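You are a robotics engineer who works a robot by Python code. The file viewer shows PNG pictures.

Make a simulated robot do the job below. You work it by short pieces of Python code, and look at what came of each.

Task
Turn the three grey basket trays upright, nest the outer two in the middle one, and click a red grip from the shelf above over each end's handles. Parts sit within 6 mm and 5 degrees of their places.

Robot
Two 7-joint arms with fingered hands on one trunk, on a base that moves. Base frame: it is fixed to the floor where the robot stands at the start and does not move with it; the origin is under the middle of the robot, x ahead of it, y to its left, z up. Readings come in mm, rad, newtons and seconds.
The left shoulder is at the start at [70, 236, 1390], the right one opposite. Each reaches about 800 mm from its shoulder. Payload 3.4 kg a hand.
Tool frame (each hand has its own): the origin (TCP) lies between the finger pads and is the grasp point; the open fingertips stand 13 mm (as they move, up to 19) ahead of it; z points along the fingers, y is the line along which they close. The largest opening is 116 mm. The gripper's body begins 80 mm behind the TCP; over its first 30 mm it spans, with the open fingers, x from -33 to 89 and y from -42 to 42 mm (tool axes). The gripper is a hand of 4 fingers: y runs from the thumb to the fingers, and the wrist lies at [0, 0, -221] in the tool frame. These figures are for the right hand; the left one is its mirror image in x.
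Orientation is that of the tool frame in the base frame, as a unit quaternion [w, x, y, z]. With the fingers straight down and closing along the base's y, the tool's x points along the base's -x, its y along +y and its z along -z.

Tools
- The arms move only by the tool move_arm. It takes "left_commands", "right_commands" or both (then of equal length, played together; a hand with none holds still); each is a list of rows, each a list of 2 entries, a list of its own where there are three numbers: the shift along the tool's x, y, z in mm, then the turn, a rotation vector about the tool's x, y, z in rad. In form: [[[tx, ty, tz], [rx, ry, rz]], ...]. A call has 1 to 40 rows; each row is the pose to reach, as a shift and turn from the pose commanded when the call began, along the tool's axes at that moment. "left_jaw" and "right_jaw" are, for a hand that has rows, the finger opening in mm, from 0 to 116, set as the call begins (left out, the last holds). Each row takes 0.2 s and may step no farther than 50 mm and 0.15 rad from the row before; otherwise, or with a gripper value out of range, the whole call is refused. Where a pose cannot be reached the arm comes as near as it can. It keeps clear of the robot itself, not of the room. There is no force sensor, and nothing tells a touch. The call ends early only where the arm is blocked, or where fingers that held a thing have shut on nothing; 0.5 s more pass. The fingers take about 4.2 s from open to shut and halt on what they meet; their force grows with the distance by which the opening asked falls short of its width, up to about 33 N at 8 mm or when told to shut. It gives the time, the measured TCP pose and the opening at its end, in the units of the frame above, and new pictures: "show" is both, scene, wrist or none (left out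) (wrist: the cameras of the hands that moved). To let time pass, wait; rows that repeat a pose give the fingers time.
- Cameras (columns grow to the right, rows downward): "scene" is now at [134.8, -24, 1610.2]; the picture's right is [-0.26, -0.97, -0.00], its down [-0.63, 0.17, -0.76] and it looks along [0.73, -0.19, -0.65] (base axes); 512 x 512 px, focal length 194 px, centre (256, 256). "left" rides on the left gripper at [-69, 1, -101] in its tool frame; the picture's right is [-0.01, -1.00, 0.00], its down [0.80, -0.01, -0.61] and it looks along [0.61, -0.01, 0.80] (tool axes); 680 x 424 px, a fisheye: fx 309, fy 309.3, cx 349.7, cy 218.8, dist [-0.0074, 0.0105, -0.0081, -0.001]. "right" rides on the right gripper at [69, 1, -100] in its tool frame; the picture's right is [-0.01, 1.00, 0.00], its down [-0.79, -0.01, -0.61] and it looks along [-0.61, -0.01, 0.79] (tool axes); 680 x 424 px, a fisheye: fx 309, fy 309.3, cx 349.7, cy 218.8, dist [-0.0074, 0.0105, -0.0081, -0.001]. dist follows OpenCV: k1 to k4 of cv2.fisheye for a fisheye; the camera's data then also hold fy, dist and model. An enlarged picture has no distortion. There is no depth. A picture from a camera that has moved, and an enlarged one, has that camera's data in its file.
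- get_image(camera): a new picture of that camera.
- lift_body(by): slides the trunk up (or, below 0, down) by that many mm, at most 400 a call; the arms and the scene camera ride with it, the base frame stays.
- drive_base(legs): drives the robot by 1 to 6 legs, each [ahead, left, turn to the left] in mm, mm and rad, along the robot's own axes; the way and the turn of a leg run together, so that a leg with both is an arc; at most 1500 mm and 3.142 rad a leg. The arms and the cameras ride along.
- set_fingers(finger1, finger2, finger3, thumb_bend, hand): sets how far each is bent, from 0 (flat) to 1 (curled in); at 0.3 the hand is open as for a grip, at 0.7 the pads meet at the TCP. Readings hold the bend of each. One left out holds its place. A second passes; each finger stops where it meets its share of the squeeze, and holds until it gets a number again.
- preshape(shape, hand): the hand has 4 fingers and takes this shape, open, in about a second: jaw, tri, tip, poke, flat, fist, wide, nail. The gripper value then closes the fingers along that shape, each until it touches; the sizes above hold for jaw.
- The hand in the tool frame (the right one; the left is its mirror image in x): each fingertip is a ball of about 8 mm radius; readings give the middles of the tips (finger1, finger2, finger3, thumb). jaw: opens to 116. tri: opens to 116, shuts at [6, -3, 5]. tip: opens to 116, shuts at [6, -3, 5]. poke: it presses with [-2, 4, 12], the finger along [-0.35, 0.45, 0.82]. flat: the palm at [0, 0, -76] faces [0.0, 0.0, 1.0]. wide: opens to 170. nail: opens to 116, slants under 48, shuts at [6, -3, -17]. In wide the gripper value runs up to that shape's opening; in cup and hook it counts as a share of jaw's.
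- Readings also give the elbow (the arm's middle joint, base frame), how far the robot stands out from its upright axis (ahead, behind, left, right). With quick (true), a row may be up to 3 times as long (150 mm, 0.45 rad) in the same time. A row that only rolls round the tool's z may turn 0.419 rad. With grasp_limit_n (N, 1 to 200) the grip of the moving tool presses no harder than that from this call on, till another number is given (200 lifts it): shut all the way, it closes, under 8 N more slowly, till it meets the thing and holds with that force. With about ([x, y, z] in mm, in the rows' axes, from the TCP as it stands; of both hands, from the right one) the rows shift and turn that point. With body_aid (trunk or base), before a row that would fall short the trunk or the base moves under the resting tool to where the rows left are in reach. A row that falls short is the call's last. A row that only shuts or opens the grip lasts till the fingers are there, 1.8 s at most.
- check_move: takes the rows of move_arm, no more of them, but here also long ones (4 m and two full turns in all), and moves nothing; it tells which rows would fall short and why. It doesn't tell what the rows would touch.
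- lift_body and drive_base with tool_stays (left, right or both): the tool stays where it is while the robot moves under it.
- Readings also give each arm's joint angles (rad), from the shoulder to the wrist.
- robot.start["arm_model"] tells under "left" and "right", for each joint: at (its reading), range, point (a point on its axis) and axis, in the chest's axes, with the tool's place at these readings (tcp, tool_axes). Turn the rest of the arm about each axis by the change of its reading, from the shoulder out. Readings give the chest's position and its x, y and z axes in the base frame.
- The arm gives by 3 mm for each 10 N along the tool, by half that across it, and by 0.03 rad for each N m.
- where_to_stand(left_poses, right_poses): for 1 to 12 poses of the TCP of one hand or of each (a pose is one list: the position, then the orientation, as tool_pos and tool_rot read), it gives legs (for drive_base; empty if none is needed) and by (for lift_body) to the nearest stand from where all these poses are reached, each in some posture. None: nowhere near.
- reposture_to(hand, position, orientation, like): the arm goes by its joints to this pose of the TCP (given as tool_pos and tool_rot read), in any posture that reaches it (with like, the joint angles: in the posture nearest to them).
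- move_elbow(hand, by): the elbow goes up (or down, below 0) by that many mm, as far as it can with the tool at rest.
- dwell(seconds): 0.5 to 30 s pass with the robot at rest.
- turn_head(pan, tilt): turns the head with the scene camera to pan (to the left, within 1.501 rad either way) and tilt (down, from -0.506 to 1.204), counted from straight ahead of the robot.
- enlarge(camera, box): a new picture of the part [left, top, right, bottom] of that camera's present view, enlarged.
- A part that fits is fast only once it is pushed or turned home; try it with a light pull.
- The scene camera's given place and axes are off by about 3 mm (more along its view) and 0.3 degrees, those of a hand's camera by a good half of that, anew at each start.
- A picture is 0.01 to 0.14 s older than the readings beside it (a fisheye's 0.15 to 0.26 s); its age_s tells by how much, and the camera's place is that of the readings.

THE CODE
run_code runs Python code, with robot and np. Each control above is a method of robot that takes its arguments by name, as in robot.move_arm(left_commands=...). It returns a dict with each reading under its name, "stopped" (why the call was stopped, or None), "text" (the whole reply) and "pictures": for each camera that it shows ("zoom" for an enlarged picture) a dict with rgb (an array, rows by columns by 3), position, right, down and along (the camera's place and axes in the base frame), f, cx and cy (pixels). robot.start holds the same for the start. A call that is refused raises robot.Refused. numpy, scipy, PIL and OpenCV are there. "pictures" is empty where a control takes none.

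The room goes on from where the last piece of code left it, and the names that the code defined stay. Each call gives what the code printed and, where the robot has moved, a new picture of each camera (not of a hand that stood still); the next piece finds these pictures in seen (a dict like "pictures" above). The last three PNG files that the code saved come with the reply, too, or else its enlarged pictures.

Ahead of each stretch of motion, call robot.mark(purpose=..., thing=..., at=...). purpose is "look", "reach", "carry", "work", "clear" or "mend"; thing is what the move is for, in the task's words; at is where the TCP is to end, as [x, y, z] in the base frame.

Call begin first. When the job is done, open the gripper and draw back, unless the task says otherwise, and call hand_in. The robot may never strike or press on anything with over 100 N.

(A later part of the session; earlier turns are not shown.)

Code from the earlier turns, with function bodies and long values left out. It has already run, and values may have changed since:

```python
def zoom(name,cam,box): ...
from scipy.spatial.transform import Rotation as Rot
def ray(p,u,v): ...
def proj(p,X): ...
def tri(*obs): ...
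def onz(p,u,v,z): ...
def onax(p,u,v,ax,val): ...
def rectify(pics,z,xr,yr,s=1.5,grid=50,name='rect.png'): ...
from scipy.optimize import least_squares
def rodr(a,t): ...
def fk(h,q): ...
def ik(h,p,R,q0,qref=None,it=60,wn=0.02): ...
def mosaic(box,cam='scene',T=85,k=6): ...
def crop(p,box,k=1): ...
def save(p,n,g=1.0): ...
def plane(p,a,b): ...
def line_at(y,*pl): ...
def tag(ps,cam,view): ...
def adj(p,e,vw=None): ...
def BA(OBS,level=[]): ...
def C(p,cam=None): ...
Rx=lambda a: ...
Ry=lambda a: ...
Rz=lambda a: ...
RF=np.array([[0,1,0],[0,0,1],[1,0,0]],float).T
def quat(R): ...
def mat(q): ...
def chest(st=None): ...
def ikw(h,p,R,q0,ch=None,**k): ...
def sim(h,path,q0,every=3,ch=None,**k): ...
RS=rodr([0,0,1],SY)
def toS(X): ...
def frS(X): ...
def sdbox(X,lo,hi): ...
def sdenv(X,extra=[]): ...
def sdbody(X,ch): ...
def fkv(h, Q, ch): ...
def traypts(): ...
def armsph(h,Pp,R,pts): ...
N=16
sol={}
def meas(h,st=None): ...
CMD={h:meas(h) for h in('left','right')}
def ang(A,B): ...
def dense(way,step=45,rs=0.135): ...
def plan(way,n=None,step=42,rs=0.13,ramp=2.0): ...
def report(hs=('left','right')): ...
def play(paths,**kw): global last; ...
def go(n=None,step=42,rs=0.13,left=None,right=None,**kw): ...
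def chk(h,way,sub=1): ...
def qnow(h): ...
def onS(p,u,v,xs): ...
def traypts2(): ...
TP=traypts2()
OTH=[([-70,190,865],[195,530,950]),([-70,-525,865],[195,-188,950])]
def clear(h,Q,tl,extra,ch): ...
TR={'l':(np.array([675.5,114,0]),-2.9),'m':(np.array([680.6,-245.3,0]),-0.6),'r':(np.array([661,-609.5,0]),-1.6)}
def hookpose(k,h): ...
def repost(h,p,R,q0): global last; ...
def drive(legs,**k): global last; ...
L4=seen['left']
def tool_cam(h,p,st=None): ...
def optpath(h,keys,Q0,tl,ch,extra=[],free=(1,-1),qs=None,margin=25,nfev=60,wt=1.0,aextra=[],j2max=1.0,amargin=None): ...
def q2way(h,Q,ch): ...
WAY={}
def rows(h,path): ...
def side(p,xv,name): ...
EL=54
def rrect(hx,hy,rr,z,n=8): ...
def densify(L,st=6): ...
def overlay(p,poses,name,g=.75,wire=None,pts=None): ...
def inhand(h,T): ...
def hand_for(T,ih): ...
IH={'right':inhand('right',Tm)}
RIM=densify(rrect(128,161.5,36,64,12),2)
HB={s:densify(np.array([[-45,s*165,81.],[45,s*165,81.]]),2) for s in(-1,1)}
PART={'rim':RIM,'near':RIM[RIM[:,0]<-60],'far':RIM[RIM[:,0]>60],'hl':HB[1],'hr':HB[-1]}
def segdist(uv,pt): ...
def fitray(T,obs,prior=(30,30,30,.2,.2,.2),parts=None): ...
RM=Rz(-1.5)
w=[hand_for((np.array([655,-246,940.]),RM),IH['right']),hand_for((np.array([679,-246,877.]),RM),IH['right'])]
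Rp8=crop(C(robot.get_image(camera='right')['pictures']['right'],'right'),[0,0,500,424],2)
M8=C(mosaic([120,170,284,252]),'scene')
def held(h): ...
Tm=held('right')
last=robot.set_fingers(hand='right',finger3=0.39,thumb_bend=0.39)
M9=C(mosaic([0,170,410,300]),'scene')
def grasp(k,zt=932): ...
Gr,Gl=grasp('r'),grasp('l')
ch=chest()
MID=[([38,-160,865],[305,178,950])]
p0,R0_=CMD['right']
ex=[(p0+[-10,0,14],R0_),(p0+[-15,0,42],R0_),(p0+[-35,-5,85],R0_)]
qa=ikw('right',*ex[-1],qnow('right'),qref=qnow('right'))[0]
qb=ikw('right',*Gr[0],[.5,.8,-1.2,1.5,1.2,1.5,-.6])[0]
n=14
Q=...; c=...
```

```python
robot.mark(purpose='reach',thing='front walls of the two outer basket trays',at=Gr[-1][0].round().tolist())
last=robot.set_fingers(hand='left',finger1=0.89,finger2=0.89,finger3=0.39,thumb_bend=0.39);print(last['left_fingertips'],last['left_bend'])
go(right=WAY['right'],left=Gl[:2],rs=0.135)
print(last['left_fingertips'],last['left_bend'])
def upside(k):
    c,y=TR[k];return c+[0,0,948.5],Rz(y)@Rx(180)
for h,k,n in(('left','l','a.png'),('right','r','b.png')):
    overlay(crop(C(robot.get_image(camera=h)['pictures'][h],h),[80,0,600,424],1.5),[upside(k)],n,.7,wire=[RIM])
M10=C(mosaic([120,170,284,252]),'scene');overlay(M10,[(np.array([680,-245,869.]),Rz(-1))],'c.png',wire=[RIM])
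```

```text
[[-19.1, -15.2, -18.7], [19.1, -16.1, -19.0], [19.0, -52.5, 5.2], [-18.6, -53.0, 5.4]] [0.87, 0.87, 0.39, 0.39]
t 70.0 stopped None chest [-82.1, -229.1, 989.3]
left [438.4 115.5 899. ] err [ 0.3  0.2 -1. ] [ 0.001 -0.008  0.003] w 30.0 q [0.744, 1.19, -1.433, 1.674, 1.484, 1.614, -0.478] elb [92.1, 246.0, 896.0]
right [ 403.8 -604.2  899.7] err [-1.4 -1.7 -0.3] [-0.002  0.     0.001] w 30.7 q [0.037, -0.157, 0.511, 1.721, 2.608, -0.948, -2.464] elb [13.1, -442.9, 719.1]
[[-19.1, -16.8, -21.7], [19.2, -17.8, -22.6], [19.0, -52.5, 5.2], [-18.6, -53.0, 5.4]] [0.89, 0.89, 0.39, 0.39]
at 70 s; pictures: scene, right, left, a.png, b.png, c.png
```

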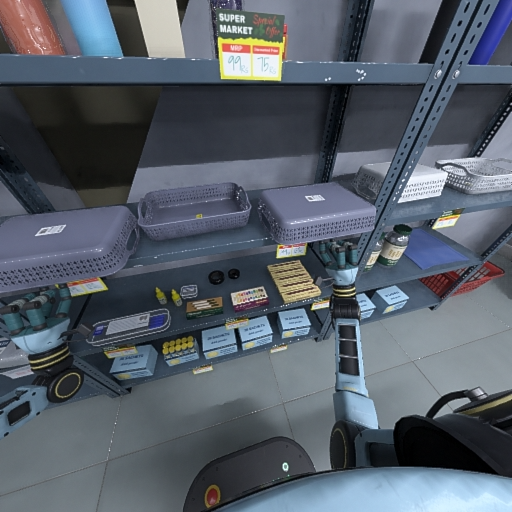

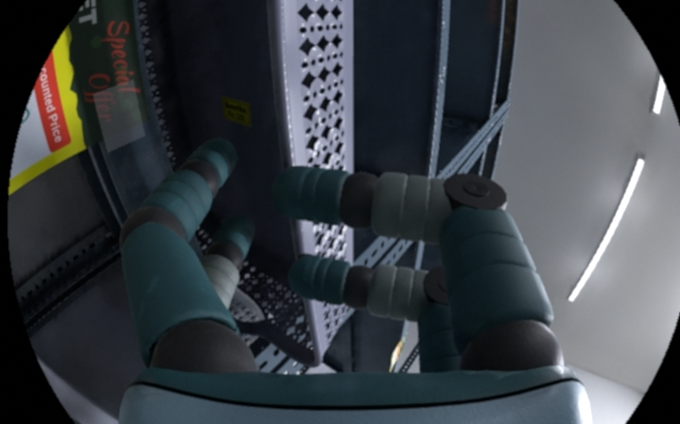

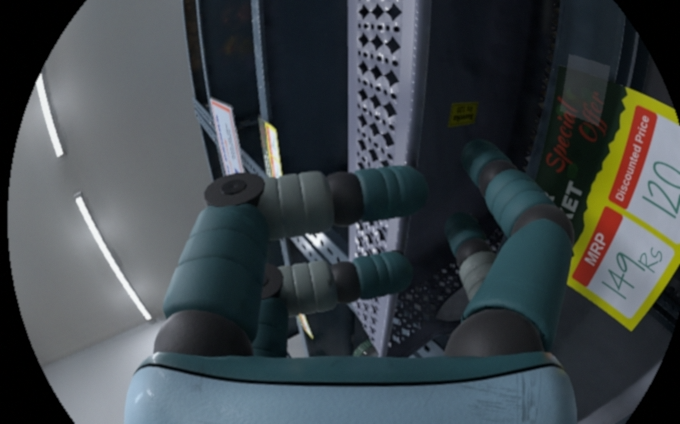

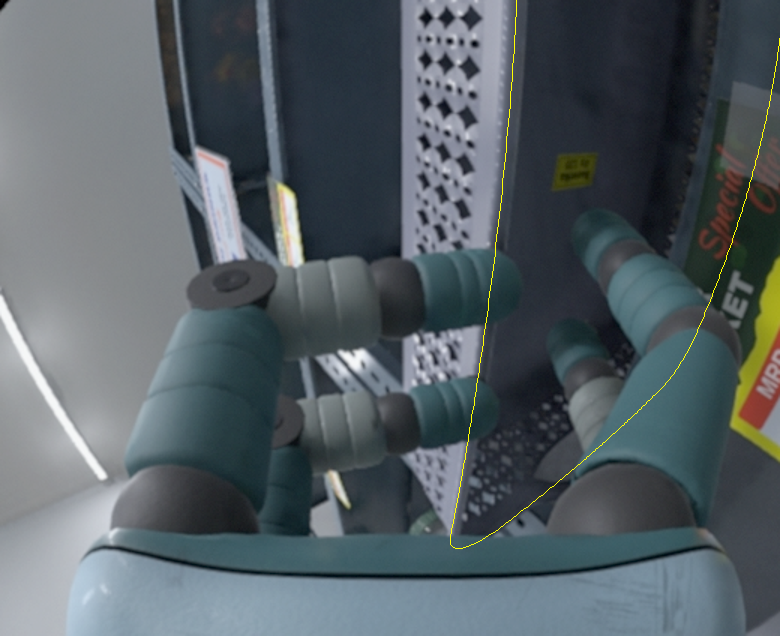

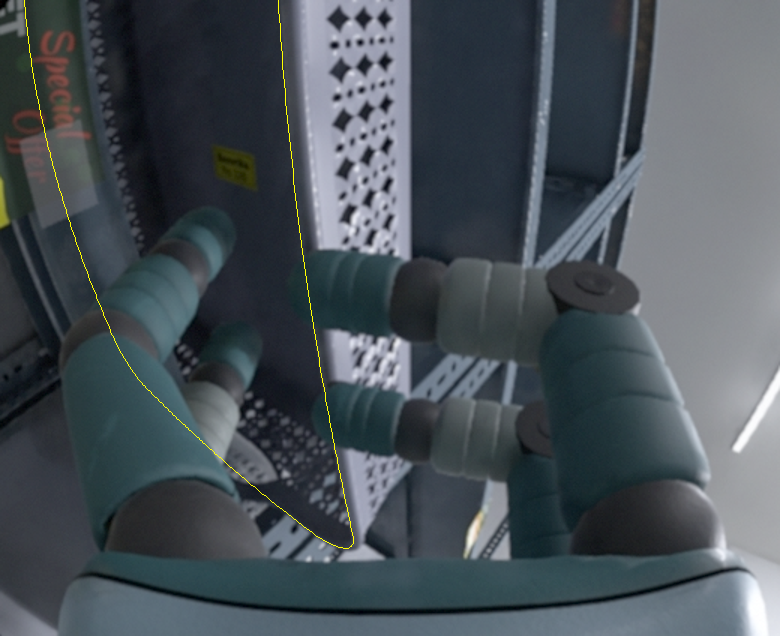

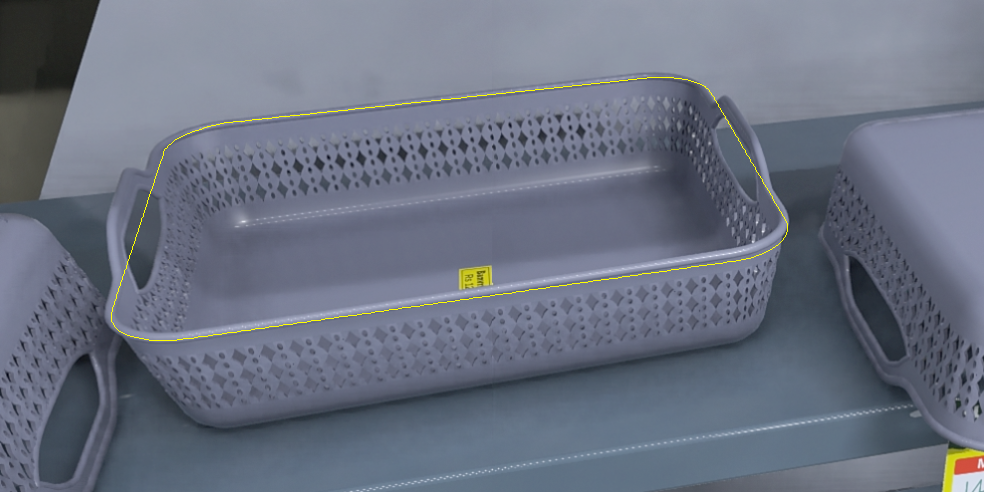

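```python
TM=fitray((np.array([680,-245,869.]),Rz(-1)),[(M10,'near',[(170,333),(300,315),(450,293),(600,271),(740,252),(112,315),(786,224)],1.5),(M10,'far',[(230,124),(400,103),(640,76),(168,142),(700,82)],1.5)],prior=(30,30,30,.002,.002,.2))
ch=chest()
def nominal_ih(k,G):
    c,R=upside(k);p,Rh=G[-1];return Rh.T@(c+[-4,0,3]-p),Rh.T@R
IH={'left':nominal_ih('l',Gl),'right':nominal_ih('r',Gr)}
RTR=[OTH[1]];RHAND=[([-330,-440,560],[-40,-260,900])]
# left: flip, end over own place
up_l=(Gl[-1][0]+[-15,-3,95],Gl[-1][1]);tl=IH['left'][0]+TP@IH['left'][1].T
endl=hand_for((np.array([560,85,1000.]),Rz(-2.5)),IH['left'])
qa=ikw('left',*up_l,qnow('left'),qref=qnow('left'))[0]
Q0=sol['m'].copy();Q0+=np.linspace(qa-Q0[0],0,N)
Q,c=optpath('left',{0:up_l,N-1:endl},Q0,tl,ch,RTR+MID+RHAND,qs=qa,margin=45,nfev=60,j2max=1.2);print(c);clear('left',Q,tl,RTR+MID+RHAND,ch);sol['l']=Q
WAY['left']=q2way('left',Q,ch)[1:-1]+[endl];chk('left',Gl[2:]+[up_l]+WAY['left'],sub=2)
up_r=(Gr[-1][0]+[-15,3,95],Gr[-1][1]);tr_=IH['right'][0]+TP@IH['right'][1].T
endr=hand_for((np.array([610,-275,990.]),Rz(-1)),IH['right'])
qa=ikw('right',*up_r,qnow('right'),qref=qnow('right'))[0]
LW=[([-110,160,985],[180,500,1085])]
Q0=np.linspace(qa,[1.9,.3,-1.4,1.5,1.3,-1.5,-1.9],N);Q0[:,3]+=np.sin(np.linspace(0,np.pi,N))*.5
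Q,c=optpath('right',{0:up_r,N-1:endr},Q0,tr_,ch,MID+LW,qs=qa,margin=45,nfev=60,j2max=1.2);print(c);clear('right',Q,tr_,MID+LW,ch);sol['r']=Q
WAY['right']=q2way('right',Q,ch)[1:-1]+[endr];chk('right',Gr[2:]+[up_r]+WAY['right'],sub=2)
```

```text
c [ 684.7 -244.6  869.6] rpy [-0.   0.2 -0.5] res [-0.6 -0.7 -0.8 -1.   0.1  0.8  0.8 -2.5 -1.  -0.5  0.1  0.4]
8.763373207238782
0 [ 0.89  1.41 -1.3   2.    1.65  1.37 -0.59] [ 437.  112. 1027.] z [ 0.59 -0.03  0.81] y [-0.81  0.04  0.59] arm env 121 body 249 tray env 15 body 371 xmax 169 z 963..1043 y -63..275
1 [ 0.8   1.28 -1.38  1.98  1.22  1.62 -0.64] [357.  35. 997.] z [ 0.3  -0.19  0.94] y [-0.94  0.12  0.32] arm env 152 body 223 tray env 44 body 273 xmax 108 z 934..1101 y -168..192
2 [ 0.77  1.21 -1.44  1.96  0.86  1.69 -0.8 ] [291. -25. 964.] z [ 0.05 -0.36  0.93] y [-0.99  0.13  0.11] arm env 188 body 193 tray env 64 body 204 xmax 28 z 876..1136 y -238..126
3 [ 0.77  1.16 -1.51  1.98  0.61  1.65 -0.99] [240. -73. 933.] z [-0.1  -0.48  0.87] y [-0.99  0.11 -0.05] arm env 221 body 149 tray env 99 body 162 xmax -47 z 831..1145 y -292..73
4 [ 0.78  1.12 -1.6   2.02  0.49  1.56 -1.18] [ 204. -112.  910.] z [-0.15 -0.55  0.82] y [-0.99  0.07 -0.13] arm env 250 body 109 tray env 115 body 133 xmax -85 z 802..1139 y -329..31
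5 [ 0.8   1.08 -1.7   2.07  0.47  1.46 -1.36] [ 184. -146.  897.] z [-0.13 -0.6   0.79] y [-0.99  0.01 -0.16] arm env 271 body 85 tray env 98 body 107 xmax -93 z 785..1132 y -353..-3
6 [ 0.86  1.03 -1.78  2.11  0.53  1.34 -1.51] [ 179. -175.  895.] z [-0.09 -0.65  0.76] y [-0.98 -0.07 -0.17] arm env 279 body 74 tray env 85 body 90 xmax -83 z 779..1132 y -370..-35
7 [ 0.94  1.   -1.83  2.15  0.63  1.22 -1.66] [ 191. -203.  901.] z [-0.04 -0.7   0.72] y [-0.96 -0.16 -0.21] arm env 271 body 81 tray env 59 body 89 xmax -58 z 782..1144 y -381..-67
8 [ 1.06  0.98 -1.84  2.18  0.74  1.06 -1.83] [ 214. -230.  916.] z [-0.02 -0.77  0.64] y [-0.9  -0.26 -0.35] arm env 245 body 103 tray env 49 body 89 xmax -22 z 800..1175 y -383..-103
9 [ 1.21  0.99 -1.8   2.22  0.84  0.83 -2.03] [ 246. -254.  936.] z [ 0.   -0.86  0.5 ] y [-0.75 -0.34 -0.57] arm env 197 body 133 tray env 55 body 91 xmax 13 z 838..1220 y -378..-154
10 [ 1.37  1.04 -1.72  2.27  0.98  0.5  -2.24] [ 291. -269.  955.] z [ 0.11 -0.95  0.29] y [-0.53 -0.31 -0.79] arm env 154 body 155 tray env 50 body 113 xmax 47 z 887..1249 y -368..-216
11 [ 1.53  1.1  -1.6   2.32  1.15  0.05 -2.42] [ 337. -261.  972.] z [ 0.29 -0.96  0.01] y [-0.33 -0.11 -0.94] arm env 145 body 162 tray env 44 body 140 xmax 75 z 927..1240 y -424..-185
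12 [ 1.68  1.15 -1.44  2.34  1.31 -0.47 -2.56] [ 372. -217.  988.] z [ 0.49 -0.82 -0.29] y [-0.25  0.19 -0.95] arm env 175 body 160 tray env 43 body 175 xmax 106 z 967..1193 y -454..-113
13 [ 1.75  1.2  -1.3   2.27  1.45 -0.93 -2.59] [ 404. -136.  999.] z [ 0.64 -0.57 -0.52] y [-0.4   0.33 -0.86] arm env 175 body 177 tray env 56 body 232 xmax 156 z 986..1144 y -391..-12
14 [ 1.77  1.23 -1.18  2.12  1.5  -1.33 -2.57] [ 425.  -30. 1010.] z [ 0.67 -0.28 -0.69] y [-0.63  0.28 -0.73] arm env 167 body 212 tray env 79 body 297 xmax 180 z 995..1105 y -264..112
15 [ 1.76  1.24 -1.09  1.9   1.46 -1.67 -2.54] [ 433.   90. 1020.] z [ 0.59 -0.03 -0.81] y [-0.81  0.04 -0.59] arm env 143 body 254 tray env 36 body 365 xmax 166 z 1004..1083 y -84..254
20 every row is in reach
left fingertips at the last pose, as now bent (base frame): [[434.0, 110.0, 1047.0], [433.0, 72.0, 1047.0], [478.0, 70.0, 1047.0], [479.0, 107.0, 1047.0]]
65.309512401105
0 [ 0.08 -0.01  0.4   2.03  2.57 -0.51 -2.32] [ 404. -600. 1027.] z [ 0.59 -0.01  0.81] y [-0.81  0.02  0.59] arm env 121 body 20 tray env 13 body 363 xmax 171 z 963..1043 y -772..-436
1 [ 0.23  0.33  0.35  1.98  2.45 -0.75 -1.95] [ 389. -535. 1100.] z [0.44 0.47 0.77] y [-0.85 -0.06  0.52] arm env 161 body 116 tray env 42 body 304 xmax 183 z 981..1177 y -685..-325
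2 [ 0.73  0.65  0.28  1.92  2.24 -1.07 -1.96] [ 325. -473. 1215.] z [0.24 0.87 0.43] y [-0.97  0.25  0.05] arm env 148 body 211 tray env -6 body 290 xmax 85 z 1057..1404 y -575..-324
3 [ 1.07  0.57  0.14  1.84  2.36 -1.28 -1.79] [ 245. -424. 1264.] z [-0.1   0.95  0.29] y [-0.99 -0.11 -0.  ] arm env 175 body 210 tray env 42 body 188 xmax -34 z 1103..1451 y -497..-218
4 [ 1.29  0.53  0.02  1.78  2.4  -1.41 -1.64] [ 203. -388. 1276.] z [-0.25  0.96  0.1 ] y [-0.97 -0.26  0.04] arm env 185 body 163 tray env 111 body 138 xmax -100 z 1105..1440 y -431..-178
5 [ 1.43  0.51 -0.1   1.74  2.4  -1.51 -1.53] [ 184. -359. 1264.] z [-0.3   0.95 -0.09] y [-0.95 -0.29  0.13] arm env 197 body 131 tray env 127 body 113 xmax -128 z 1068..1422 y -405..-140
6 [ 1.51  0.51 -0.22  1.73  2.41 -1.6  -1.46] [ 179. -335. 1240.] z [-0.32  0.91 -0.27] y [-0.94 -0.26  0.22] arm env 203 body 110 tray env 117 body 98 xmax -135 z 1016..1387 y -406..-102
7 [ 1.58  0.53 -0.36  1.73  2.43 -1.67 -1.42] [ 179. -316. 1207.] z [-0.33  0.84 -0.43] y [-0.93 -0.21  0.3 ] arm env 198 body 97 tray env 89 body 91 xmax -135 z 962..1343 y -414..-78
8 [ 1.64  0.56 -0.53  1.74  2.47 -1.71 -1.42] [ 179. -301. 1170.] z [-0.35  0.74 -0.57] y [-0.92 -0.16  0.35] arm env 188 body 90 tray env 45 body 90 xmax -138 z 912..1291 y -421..-65
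9 [ 1.73  0.58 -0.72  1.77  2.52 -1.74 -1.45] [ 173. -290. 1133.] z [-0.38  0.61 -0.69] y [-0.91 -0.13  0.39] arm env 187 body 84 tray env 45 body 89 xmax -154 z 869..1237 y -425..-60
10 [ 1.85  0.58 -0.91  1.8   2.55 -1.76 -1.51] [ 163. -282. 1101.] z [-0.39  0.46 -0.8 ] y [-0.92 -0.13  0.37] arm env 198 body 78 tray env 64 body 90 xmax -173 z 843..1189 y -427..-61
11 [ 1.99  0.57 -1.09  1.82  2.56 -1.77 -1.59] [ 161. -279. 1075.] z [-0.34  0.32 -0.88] y [-0.94 -0.12  0.31] arm env 212 body 76 tray env 74 body 95 xmax -160 z 833..1147 y -432..-69
12 [ 2.15  0.54 -1.26  1.81  2.46 -1.8  -1.67] [ 187. -281. 1058.] z [-0.17  0.19 -0.97] y [-0.98 -0.07  0.16] arm env 224 body 82 tray env 43 body 116 xmax -100 z 850..1117 y -441..-88
13 [ 2.31  0.5  -1.42  1.78  2.16 -1.77 -1.71] [ 262. -286. 1058.] z [ 0.19  0.07 -0.98] y [-0.98  0.07 -0.19] arm env 217 body 94 tray env 44 body 202 xmax 9 z 930..1111 y -460..-127
14 [ 2.31  0.42 -1.58  1.68  1.82 -1.64 -1.82] [ 368. -285. 1048.] z [ 0.46 -0.02 -0.89] y [-0.88  0.08 -0.46] arm env 152 body 124 tray env 44 body 301 xmax 127 z 994..1101 y -467..-125
15 [ 2.17  0.31 -1.7   1.46  1.56 -1.42 -2.  ] [ 483. -273. 1010.] z [ 0.59 -0.01 -0.81] y [-0.81  0.01 -0.59] arm env 98 body 177 tray env 16 body 413 xmax 236 z 994..1073 y -443..-107
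21 every row is in reach
right fingertips at the last pose, as now bent (base frame): [[482.0, -292.0, 1037.0], [482.0, -254.0, 1038.0], [527.0, -255.0, 1036.0], [527.0, -293.0, 1036.0]]
at 70 s; pictures: scene
```

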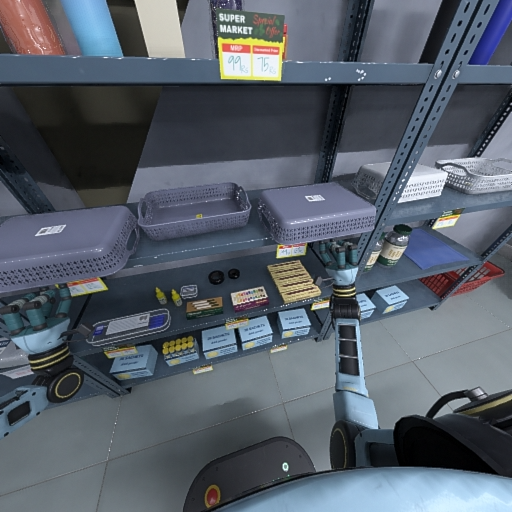

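```python
Pm,Rm,_=fkv('right',sol['m'],ch)
MY=np.diag([1,-1,1.]);MX=np.diag([-1,1,1.])
def flipway(h,start,end,tl,extra,margin=45,ypull=None):
    Rs=[Rot.from_matrix(r).as_matrix() for r in Rm]
    if h=='left':Rs=[RS@MY@RS.T@r@MX for r in Rs]
    d0=Rot.from_matrix(start[1]@Rs[0].T).as_rotvec();d1=Rot.from_matrix(end[1]@Rs[-1].T).as_rotvec();s=np.linspace(0,1,N)
    Rs=np.array([Rot.from_rotvec(d0*(1-a)**3+d1*a**3).as_matrix()@r for a,r in zip(s,Rs)])
    P0=Pm+np.outer(1-s,start[0]-Pm[0])+np.outer(s,end[0]-Pm[-1])
    def full(x):return np.vstack([start[0],x.reshape(-1,3),end[0]])
    mg=np.minimum(margin,np.minimum(np.arange(N),N-1-np.arange(N))*12+15)[:,None]
    def f(x):
        Pp=full(x);T=Pp[:,None]+np.einsum('nij,kj->nki',Rs,tl)
        r=[np.diff(Pp,axis=0).ravel()/100,np.diff(Pp,2,axis=0).ravel()/20,(np.maximum(0,mg-sdenv(T,extra))[1:-1]).ravel()/10,np.maximum(0,100-sdbody(T,ch)).ravel()/10]
        if ypull is not None:r.append((Pp[9:10,1]-ypull)/10)
        return np.concatenate(r)
    Pp=full(least_squares(f,P0[1:-1].ravel(),max_nfev=100).x)
    W=list(zip(Pp,Rs))
    for p,R in plan(W)[::2]:
        T=p+tl@R.T;print(p.round(),'wr',(p-221*R[:,2]).round(),'env %.0f body %.0f y %.0f..%.0f z %.0f..%.0f'%(sdenv(T,extra).min(),sdbody(T,ch).min(),T[:,1].min(),T[:,1].max(),T[:,2].min(),T[:,2].max()))
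    return W[1:]
endl=hand_for((np.array([560,90,1000.]),Rz(-2.5)),IH['left'])
WAY['left']=flipway('left',up_l,endl,tl,MID);chk('left',Gl[2:]+[up_l]+WAY['left'],sub=1)
endr=hand_for((np.array([610,-285,990.]),Rz(-1)),IH['right'])
LW=[([-110,165,995],[180,505,1085])]
WAY['right']=flipway('right',up_r,endr,tr_,MID+LW);chk('right',Gr[2:]+[up_r]+WAY['right'],sub=1)
```

```text
[ 428.  107. 1031.] wr [301. 115. 850.] env 16 body 365 y -63..273 z 964..1053
[ 370.   79. 1049.] wr [259. 109. 860.] env 25 body 321 y -70..264 z 963..1119
[ 302.   55. 1055.] wr [212. 118. 863.] env 45 body 266 y -86..246 z 955..1181
[ 264.   43. 1052.] wr [191. 142. 869.] env 61 body 235 y -85..225 z 938..1230
[ 249.   39. 1048.] wr [191. 173. 882.] env 68 body 224 y -72..197 z 923..1266
[ 247.   39. 1043.] wr [198. 206. 906.] env 69 body 220 y -64..167 z 915..1289
[ 252.   42. 1037.] wr [207. 234. 939.] env 64 body 213 y -56..133 z 915..1303
[ 263.   46. 1033.] wr [216. 254. 976.] env 60 body 199 y -49..99 z 923..1310
[ 278.   51. 1028.] wr [ 222.  265. 1017.] env 54 body 186 y -77..112 z 929..1301
[ 297.   57. 1024.] wr [ 226.  264. 1058.] env 48 body 180 y -117..144 z 935..1277
[ 321.   65. 1021.] wr [ 229.  250. 1099.] env 45 body 192 y -145..176 z 943..1239
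[ 349.   73. 1019.] wr [ 237.  224. 1136.] env 41 body 226 y -152..204 z 953..1193
[ 377.   81. 1019.] wr [ 251.  188. 1165.] env 71 body 268 y -139..226 z 967..1155
[ 406.   88. 1019.] wr [ 273.  146. 1186.] env 51 body 316 y -114..246 z 984..1118
[ 430.   95. 1019.] wr [ 299.  106. 1197.] env 34 body 360 y -83..257 z 1002..1087
33 every row is in reach
left fingertips at the last pose, as now bent (base frame): [[434.0, 115.0, 1047.0], [433.0, 77.0, 1047.0], [478.0, 75.0, 1047.0], [479.0, 112.0, 1047.0]]
[ 397. -595. 1028.] wr [ 269. -593.  848.] env 16 body 358 y -771..-434 z 962..1050
[ 345. -561. 1038.] wr [ 233. -583.  849.] env 25 body 319 y -759..-416 z 952..1110
[ 284. -526. 1045.] wr [ 189. -583.  854.] env 47 body 267 y -729..-391 z 945..1175
[ 247. -495. 1045.] wr [ 167. -590.  862.] env 57 body 227 y -686..-375 z 929..1227
[ 228. -469. 1042.] wr [ 160. -602.  879.] env 67 body 198 y -632..-369 z 916..1264
[ 222. -447. 1038.] wr [ 159. -613.  907.] env 72 body 173 y -570..-366 z 910..1287
[ 224. -427. 1034.] wr [ 162. -618.  942.] env 66 body 150 y -510..-353 z 913..1302
[ 233. -408. 1030.] wr [ 167. -614.  983.] env 64 body 126 y -458..-328 z 924..1308
[ 249. -390. 1026.] wr [ 172. -597. 1027.] env 59 body 112 y -468..-255 z 929..1296
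[ 273. -372. 1024.] wr [ 180. -567. 1071.] env 54 body 119 y -475..-191 z 938..1268
[ 309. -351. 1022.] wr [ 197. -518. 1114.] env 45 body 148 y -477..-142 z 948..1226
[ 355. -331. 1023.] wr [ 227. -458. 1151.] env 36 body 210 y -474..-117 z 961..1182
[ 406. -311. 1019.] wr [ 271. -389. 1176.] env 26 body 292 y -468..-110 z 975..1140
[ 458. -292. 1013.] wr [ 324. -316. 1187.] env 26 body 377 y -456..-114 z 988..1094
[ 483. -283. 1010.] wr [ 353. -281. 1188.] env 31 body 413 y -453..-117 z 994..1073
33 every row is in reach
right fingertips at the last pose, as now bent (base frame): [[482.0, -302.0, 1037.0], [482.0, -264.0, 1038.0], [527.0, -265.0, 1036.0], [527.0, -303.0, 1036.0]]
at 70 s; pictures: scene
```

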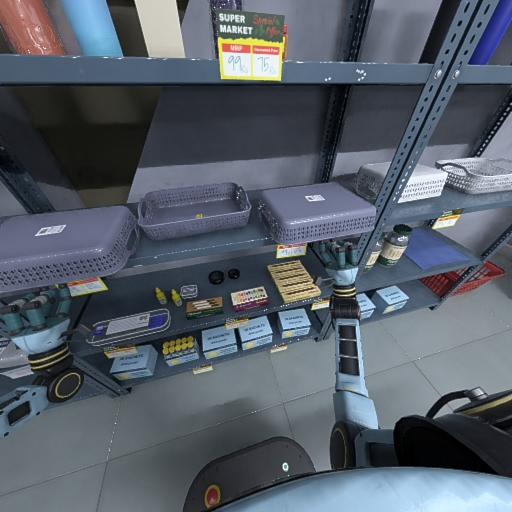

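```python
endr=hand_for((np.array([540,-575,1000.]),Rz(-2)),IH['right'])
WAY['right']=flipway('right',up_r,endr,tr_,MID);chk('right',Gr[2:]+[up_r]+WAY['right'],sub=1)
off=np.array([-1,0,0.])
go(left=[(p+off*2,R) for p,R in Gl[2:]],right=[(p+off,R) for p,R in Gr[2:]],step=15)
last=robot.set_fingers(hand='left',finger3=0.72,thumb_bend=0.72)
last=robot.set_fingers(hand='right',finger3=0.72,thumb_bend=0.72)
for h in('left','right'):print(last[h+'_fingertips'],last[h+'_bend'])
report()
```

```text
[ 398. -595. 1028.] wr [ 270. -593.  848.] env 16 body 359 y -771..-434 z 962..1050
[ 349. -561. 1037.] wr [ 237. -584.  848.] env 25 body 323 y -759..-416 z 951..1109
[ 294. -534. 1040.] wr [ 199. -591.  849.] env 46 body 279 y -737..-399 z 940..1171
[ 262. -520. 1036.] wr [ 182. -616.  854.] env 49 body 251 y -711..-400 z 921..1218
[ 248. -515. 1030.] wr [ 180. -648.  868.] env 55 body 237 y -678..-415 z 905..1253
[ 247. -514. 1024.] wr [ 184. -681.  894.] env 56 body 227 y -638..-435 z 897..1274
[ 251. -517. 1019.] wr [ 189. -708.  928.] env 56 body 211 y -598..-443 z 899..1288
[ 260. -521. 1014.] wr [ 193. -726.  968.] env 53 body 193 y -570..-440 z 909..1293
[ 274. -526. 1011.] wr [ 195. -733. 1012.] env 50 body 180 y -604..-391 z 914..1280
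[ 292. -533. 1008.] wr [ 197. -727. 1057.] env 46 body 179 y -637..-351 z 923..1251
[ 315. -541. 1008.] wr [ 201. -706. 1100.] env 44 body 203 y -668..-332 z 934..1211
[ 343. -550. 1010.] wr [ 213. -674. 1139.] env 54 body 244 y -694..-337 z 949..1169
[ 371. -558. 1013.] wr [ 235. -634. 1170.] env 73 body 289 y -716..-360 z 968..1133
[ 399. -567. 1017.] wr [ 265. -589. 1191.] env 52 body 340 y -732..-392 z 992..1099
[ 413. -571. 1020.] wr [ 283. -566. 1198.] env 43 body 367 y -743..-407 z 1004..1083
33 every row is in reach
right fingertips at the last pose, as now bent (base frame): [[412.0, -590.0, 1047.0], [412.0, -552.0, 1048.0], [458.0, -553.0, 1046.0], [457.0, -591.0, 1046.0]]
t 71.4 stopped None chest [-83.2, -228.7, 989.6]
left [448.2 113.7 931.7] err [-1.4 -1.  -0.3] [-0.    -0.006  0.002] w 30.0 q [0.785, 1.223, -1.391, 1.73, 1.515, 1.534, -0.497] elb [92.7, 246.2, 905.3]
right [ 414.9 -602.6  931.7] err [-2.8  0.3 -0.3] [-0.004 -0.001  0.001] w 30.7 q [0.101, -0.178, 0.525, 1.77, 2.512, -0.876, -2.388] elb [29.0, -437.1, 721.5]
[[-18.9, -13.0, -19.0], [18.9, -16.0, -19.4], [19.3, -20.8, 6.2], [-19.1, -19.7, 9.9]] [0.86, 0.87, 0.6, 0.68]
[[18.7, -14.4, -19.5], [-19.0, -14.6, -20.3], [-19.3, -21.5, 7.1], [19.4, -18.9, 7.4]] [0.87, 0.87, 0.6, 0.67]
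t 74.1 stopped None chest [-81.7, -230.5, 990.6]
left [449.4 113.9 930.8] err [-0.2 -0.8 -1.2] [0.001 0.002 0.002] w 13.5 q [0.784, 1.229, -1.391, 1.737, 1.518, 1.531, -0.499] elb [92.2, 247.3, 910.8]
right [ 416.4 -603.5  930.8] err [-1.3 -0.6 -1.2] [-0.002  0.006  0.002] w 13.6 q [0.096, -0.178, 0.524, 1.777, 2.508, -0.867, -2.382] elb [26.7, -437.3, 720.8]
at 74 s; pictures: scene, right, left
```

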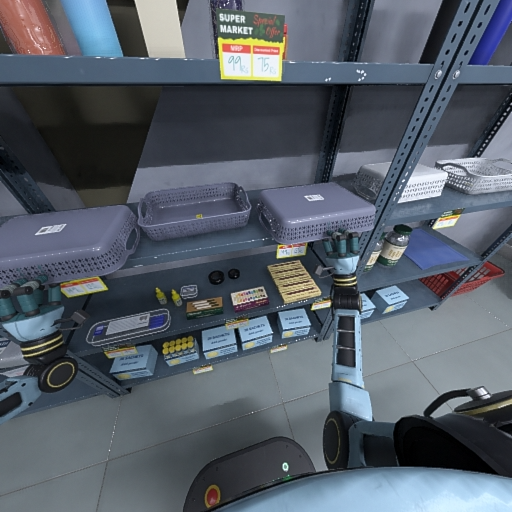

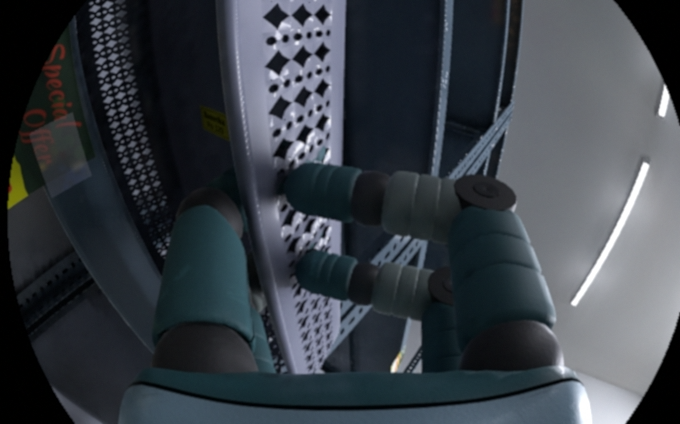

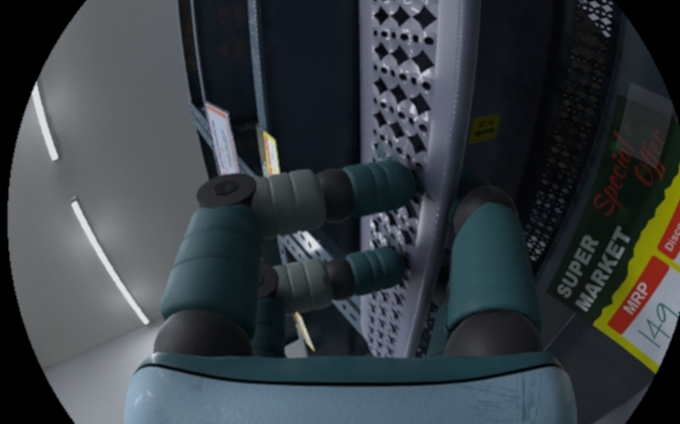

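```python
robot.mark(purpose='work',thing='two outer grey basket trays, turned upright',at=endr[0].round().tolist())
wl=[(CMD['left'][0]+[-2,-1,45],up_l[1]),up_l]+WAY['left'];wr=[(CMD['right'][0]+[-2,1,45],up_r[1]),up_r]+WAY['right']
t_=[robot.check_move(**{h+'_commands':rows(h,plan([CMD[h]]+w))})['text'] for h,w in(('left',wl),('right',wr))];print(t_)
if all(t.startswith('every row') for t in t_):
    go(left=wl,right=wr,rs=0.12,step=34)
    for h in('left','right'):print(last[h+'_fingertips'],last[h+'_bend'])
```

```text
['every row is in reach\nleft fingertips at the last pose, as now bent (base frame): [[433.0, 114.0, 1043.0], [432.0, 76.0, 1045.0], [453.0, 76.0, 1026.0], [454.0, 113.0, 1023.0]]', 'every row is in reach\nright fingertips at the last pose, as now bent (base frame): [[411.0, -590.0, 1044.0], [413.0, -552.0, 1044.0], [434.0, -552.0, 1026.0], [431.0, -590.0, 1024.0]]']
t 82.3 stopped None chest [-82.8, -230.3, 990.4]
left [ 433.6   94.8 1018.5] err [ 0.5 -0.6 -1. ] [ 0.     0.001 -0.002] w 12.6 q [0.12, 2.555, 0.012, 1.895, -0.733, 0.81, 0.248] elb [-0.8, 153.9, 1219.9]
right [ 410.8 -570.1 1020.4] err [-2.3  0.6  0.9] [0.001 0.001 0.004] w 11.9 q [1.372, 1.072, -0.606, 1.909, 1.288, -1.869, -2.532] elb [115.4, -706.1, 983.3]
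[[-19.5, -11.7, -17.6], [19.2, -15.5, -20.6], [19.2, -22.3, 6.9], [-18.9, -17.9, 9.3]] [0.86, 0.88, 0.6, 0.68]
[[19.1, -15.0, -18.4], [-19.1, -16.0, -20.2], [-19.3, -21.5, 7.1], [20.2, -20.4, 8.1]] [0.86, 0.88, 0.59, 0.67]
at 82 s; pictures: scene, right, left
```

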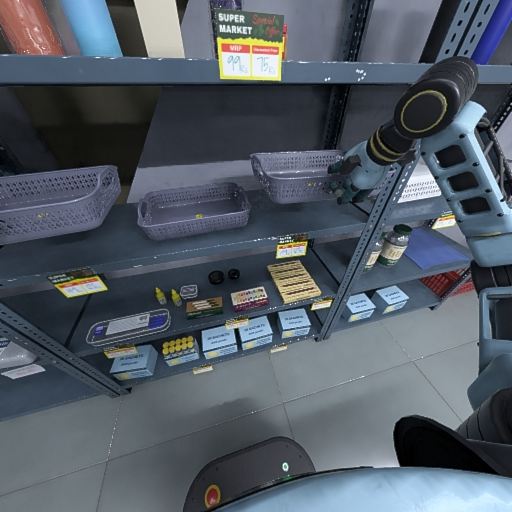

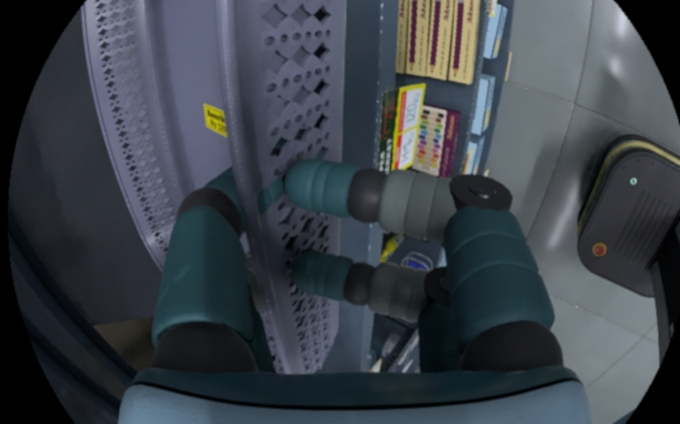

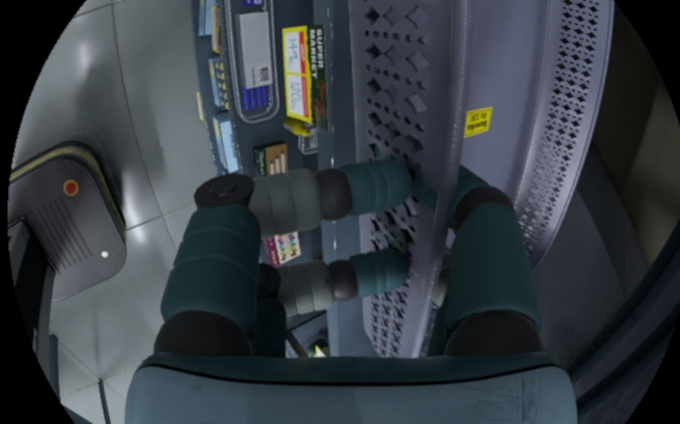

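```python
Rp11=crop(C(seen['right'],'right'),[0,0,500,424],2);Lp11=crop(seen['left'],[180,0,680,424],2)
M11=C(mosaic([0,140,387,250]),'scene')
overlay(M11,[held('left'),held('right'),TM],'a.png',wire=[RIM]);overlay(Rp11,[held('right')],'b.png',.6,wire=[RIM]);overlay(Lp11,[held('left')],'c.png',.6,wire=[RIM])
```

```text
at 82 s; pictures: b.png, c.png
```

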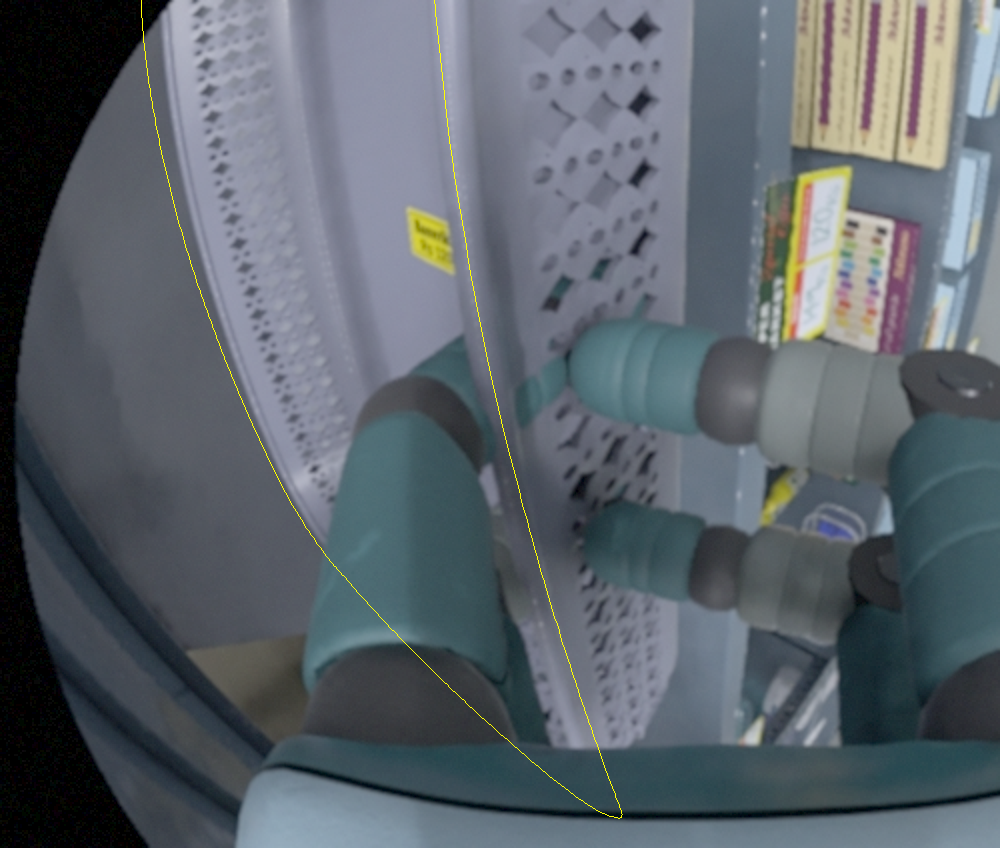

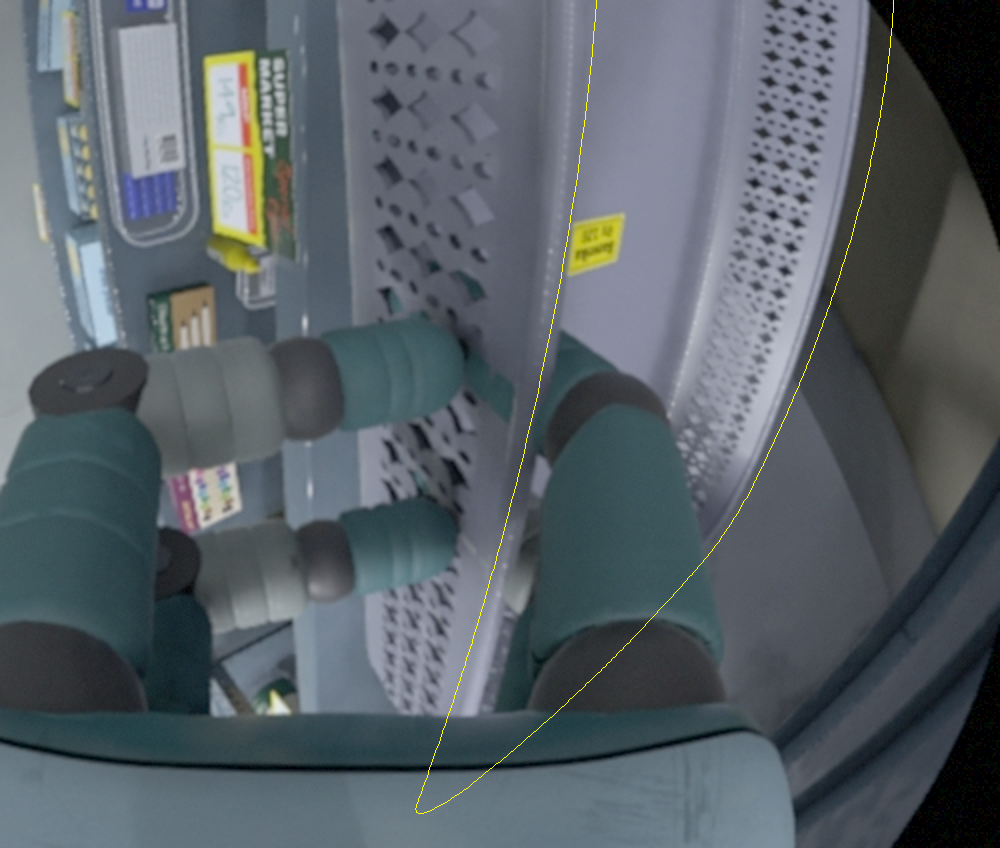

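```python
M11a=crop(M11,[0,100,800,620],1.5);M11b=crop(M11,[1450,0,2322,450],1.5)
overlay(M11a,[held('left')],'a.png',wire=[RIM]);overlay(M11b,[held('right')],'b.png',wire=[RIM]);M11c=crop(M11,[780,220,1540,620],2);overlay(M11c,[TM],'c.png',wire=[RIM])
```

```text
at 82 s; pictures: a.png, b.png, c.png
```

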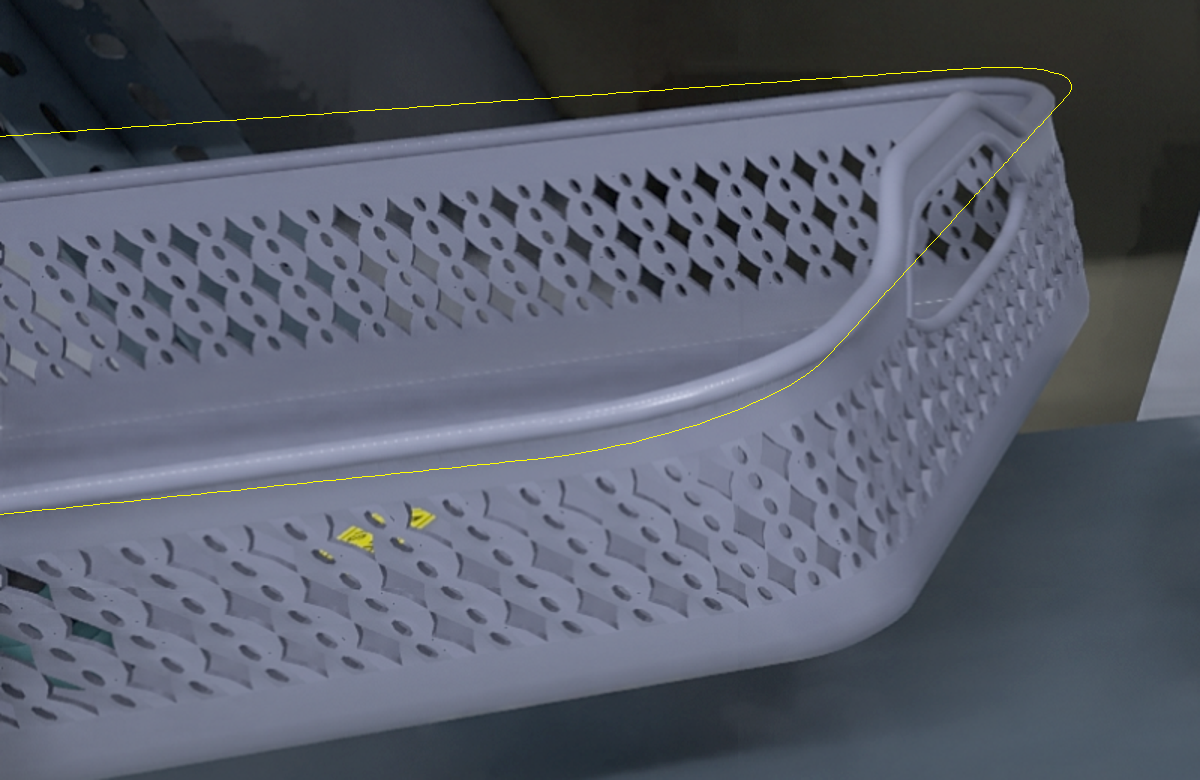

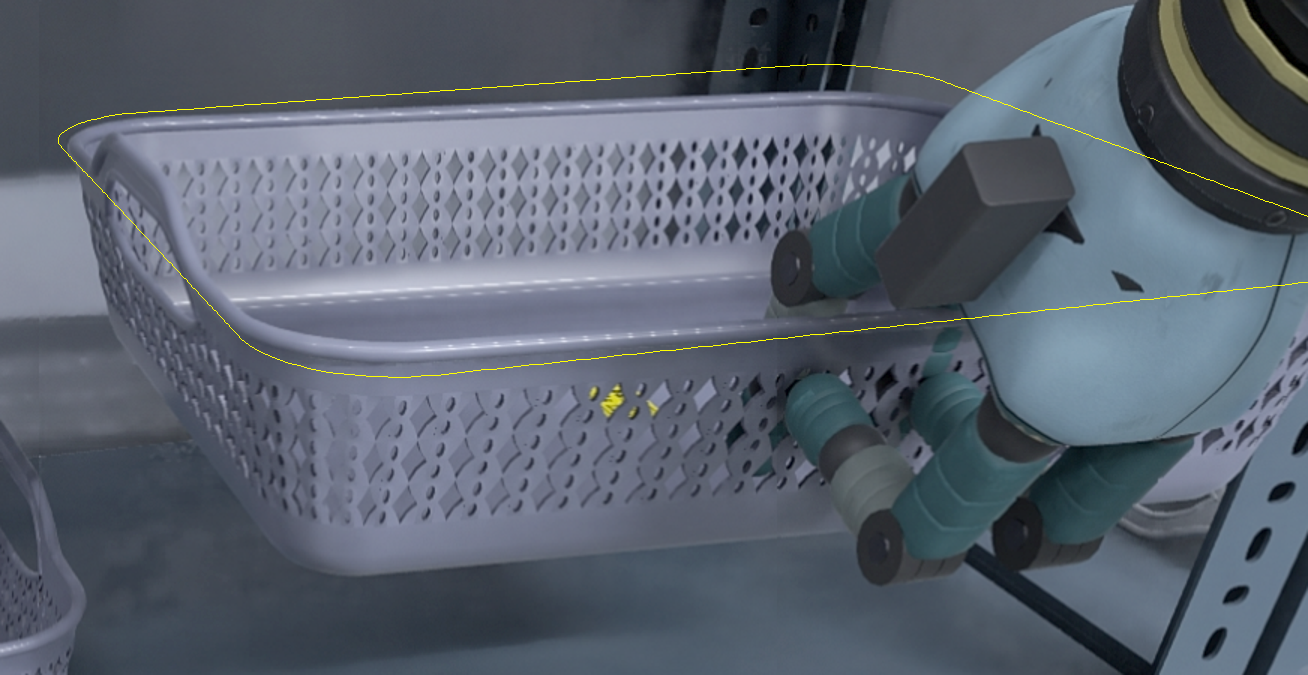

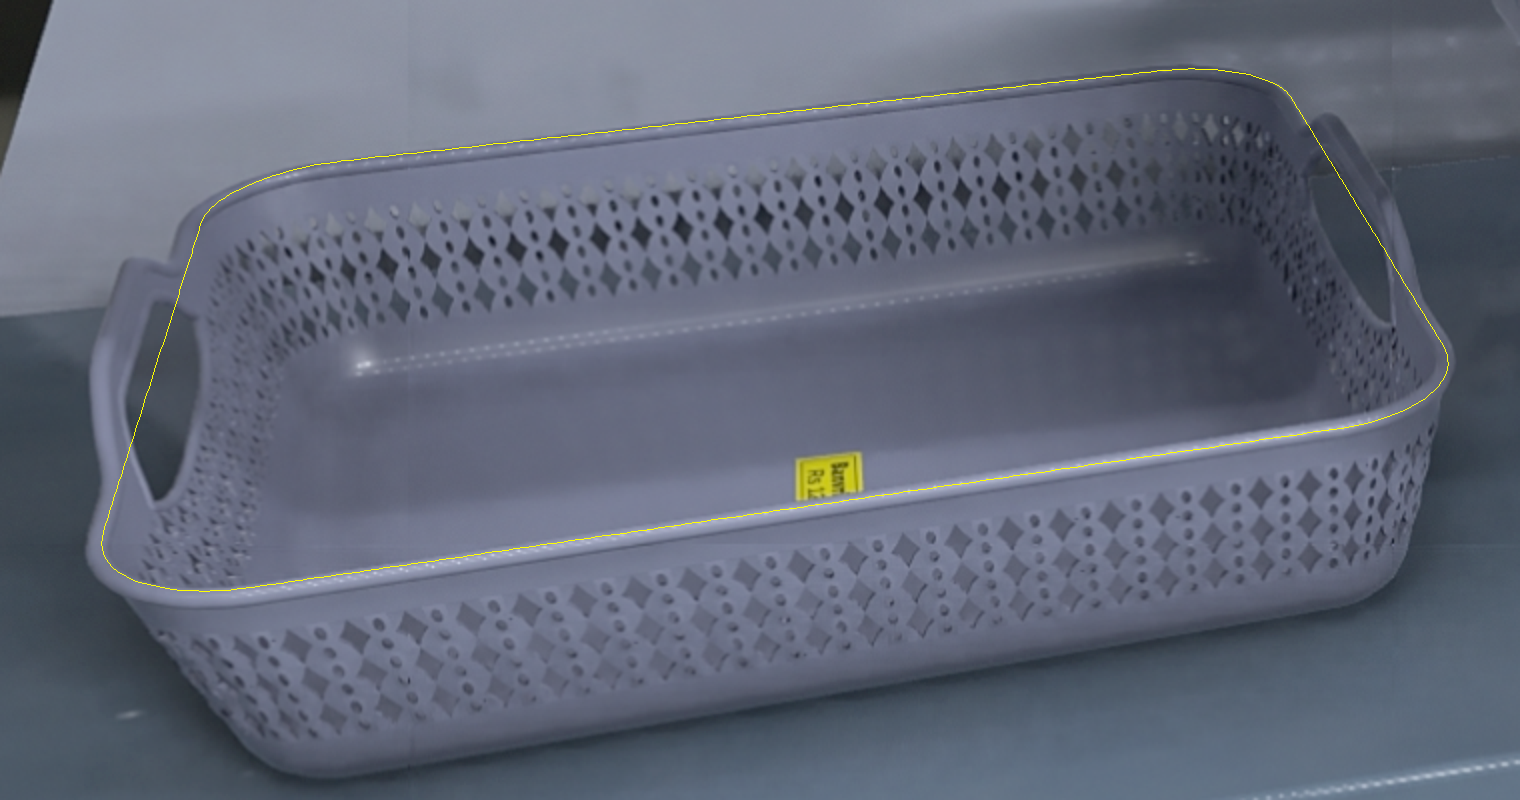

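```python
oL=[(M11a,'near',[(10,498),(300,458),(550,423),(720,388),(810,346),(870,292)],2.5),(M11a,'far',[(10,190),(300,156),(600,124),(900,90),(1000,84),(1045,100)],2),
    (Lp11,'near',[(556,20),(549,200),(533,380),(497,620)],6),(Lp11,'far',[(858,50),(836,230),(780,400),(722,508)],2)]
oR=[(M11b,'near',[(400,352),(600,341),(850,321),(300,344),(240,318)],2.5),(M11b,'far',[(200,121),(500,110),(800,96),(910,101),(110,127),(76,145)],2),
    (Rp11,'near',[(458,20),(469,200),(489,360),(538,620)],6),(Rp11,'far',[(170,50),(193,220),(255,400),(315,508)],2)]
oM=[(M11c,'near',[(220,598),(400,574),(700,529),(1000,484),(1300,437),(1400,412),(1448,358),(96,550),(130,589)],2.5),(M11c,'far',[(340,163),(600,135),(900,103),(1170,73),(1260,80),(1292,100),(250,181),(190,222)],2.5)]
def setrim(hx,hy,rr):
    global RIM
    RIM=densify(rrect(hx,hy,rr,64,12),2);PART.update({'rim':RIM,'near':RIM[RIM[:,0]<-60],'far':RIM[RIM[:,0]>60]})
def jres(T,obs,L):
    r=[]
    for p,part,pts,sg in obs:
        ok=(L[:-1,0]<-60)&(L[1:,0]<-60) if part=='near' else (L[:-1,0]>60)&(L[1:,0]>60)
        uv=proj(p,T[0]+L@T[1].T)
        for pt in pts:
            n,s=segdist(uv,np.array(pt,float));n[~ok]=1e9;i=n.argmin();r.append(n[i]*s[i]/sg)
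    return r
T0=[held('left'),held('right'),TM]
def mk(x):
    L=rrect(*x[:3],64,8);L=np.concatenate([np.linspace(a,b,16 if i%8==7 else 1,endpoint=False) for i,(a,b) in enumerate(zip(L[:-1],L[1:]))]+[L[-1:]])
    return L,[(T[0]+x[3+6*i:6+6*i],Rot.from_rotvec(x[6+6*i:9+6*i]).as_matrix()@T[1]) for i,T in enumerate(T0)]
def f(x):
    L,Ts=mk(x);return np.r_[jres(Ts[0],oL,L),jres(Ts[1],oR,L),jres(Ts[2],oM,L),Ts[2][1][:2,2]/.002,(x[:3]-[128,161.5,36])/[2,2,5]]
s=least_squares(f,np.r_[128,161.5,36,np.zeros(18)],x_scale='jac');print(s.x[:3],s.fun.round(1))
L,Ts=mk(s.x);setrim(*s.x[:3])
for T in Ts:print(T[0].round(1),Rot.from_matrix(T[1]).as_euler('xyz',degrees=True).round(1))
IH['left']=inhand('left',Ts[0]);IH['right']=inhand('right',Ts[1]);TM=Ts[2]
for h in IH:print(h,'tips in tray',(np.array(last[h+'_fingertips'])-IH[h][0])@IH[h][1])
```

```text
[130.781 165.631  36.616] [-0.8 -0.2  0.1  1.2 -0.5 -0.6 -0.1  0.8  0.2  0.5 -0.2  0.5  0.8  0.6  0.  -1.1 -2.2  1.8  0.5 -2.6 -0.2  0.3 -1.2  0.4 -0.9  0.5  0.   1.1 -0.3  1.   0.5
  1.   0.7  0.3 -0.8 -1.5  1.6 -0.6 -4.6 -0.2  0.4  0.4  0.5 -0.3 -1.6 -0.2 -0.2 -0.1  0.1 -0.5 -1.2 -1.2 -0.   1.2  0.7  0.7  0.6 -0.1  1.4  2.1  0.1]
[562.9  98.1 992.9] [-1.3  2.4  1.3]
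[ 539.8 -581.7  996.2] [ 1.2  2.2 -4.3]
[ 696.7 -243.   863.6] [0.  0.1 0. ]
left tips in tray [[-130.709   18.234   41.695]
 [-132.25   -20.561   45.398]
 [-109.918  -21.648   28.003]
 [-109.259   16.604   24.385]]
right tips in tray [[-129.044  -16.149   43.304]
 [-131.029   22.035   44.537]
 [-109.881   22.775   26.431]
 [-108.412  -16.72    25.794]]
at 82 s; pictures: none, as the robot has not moved
```

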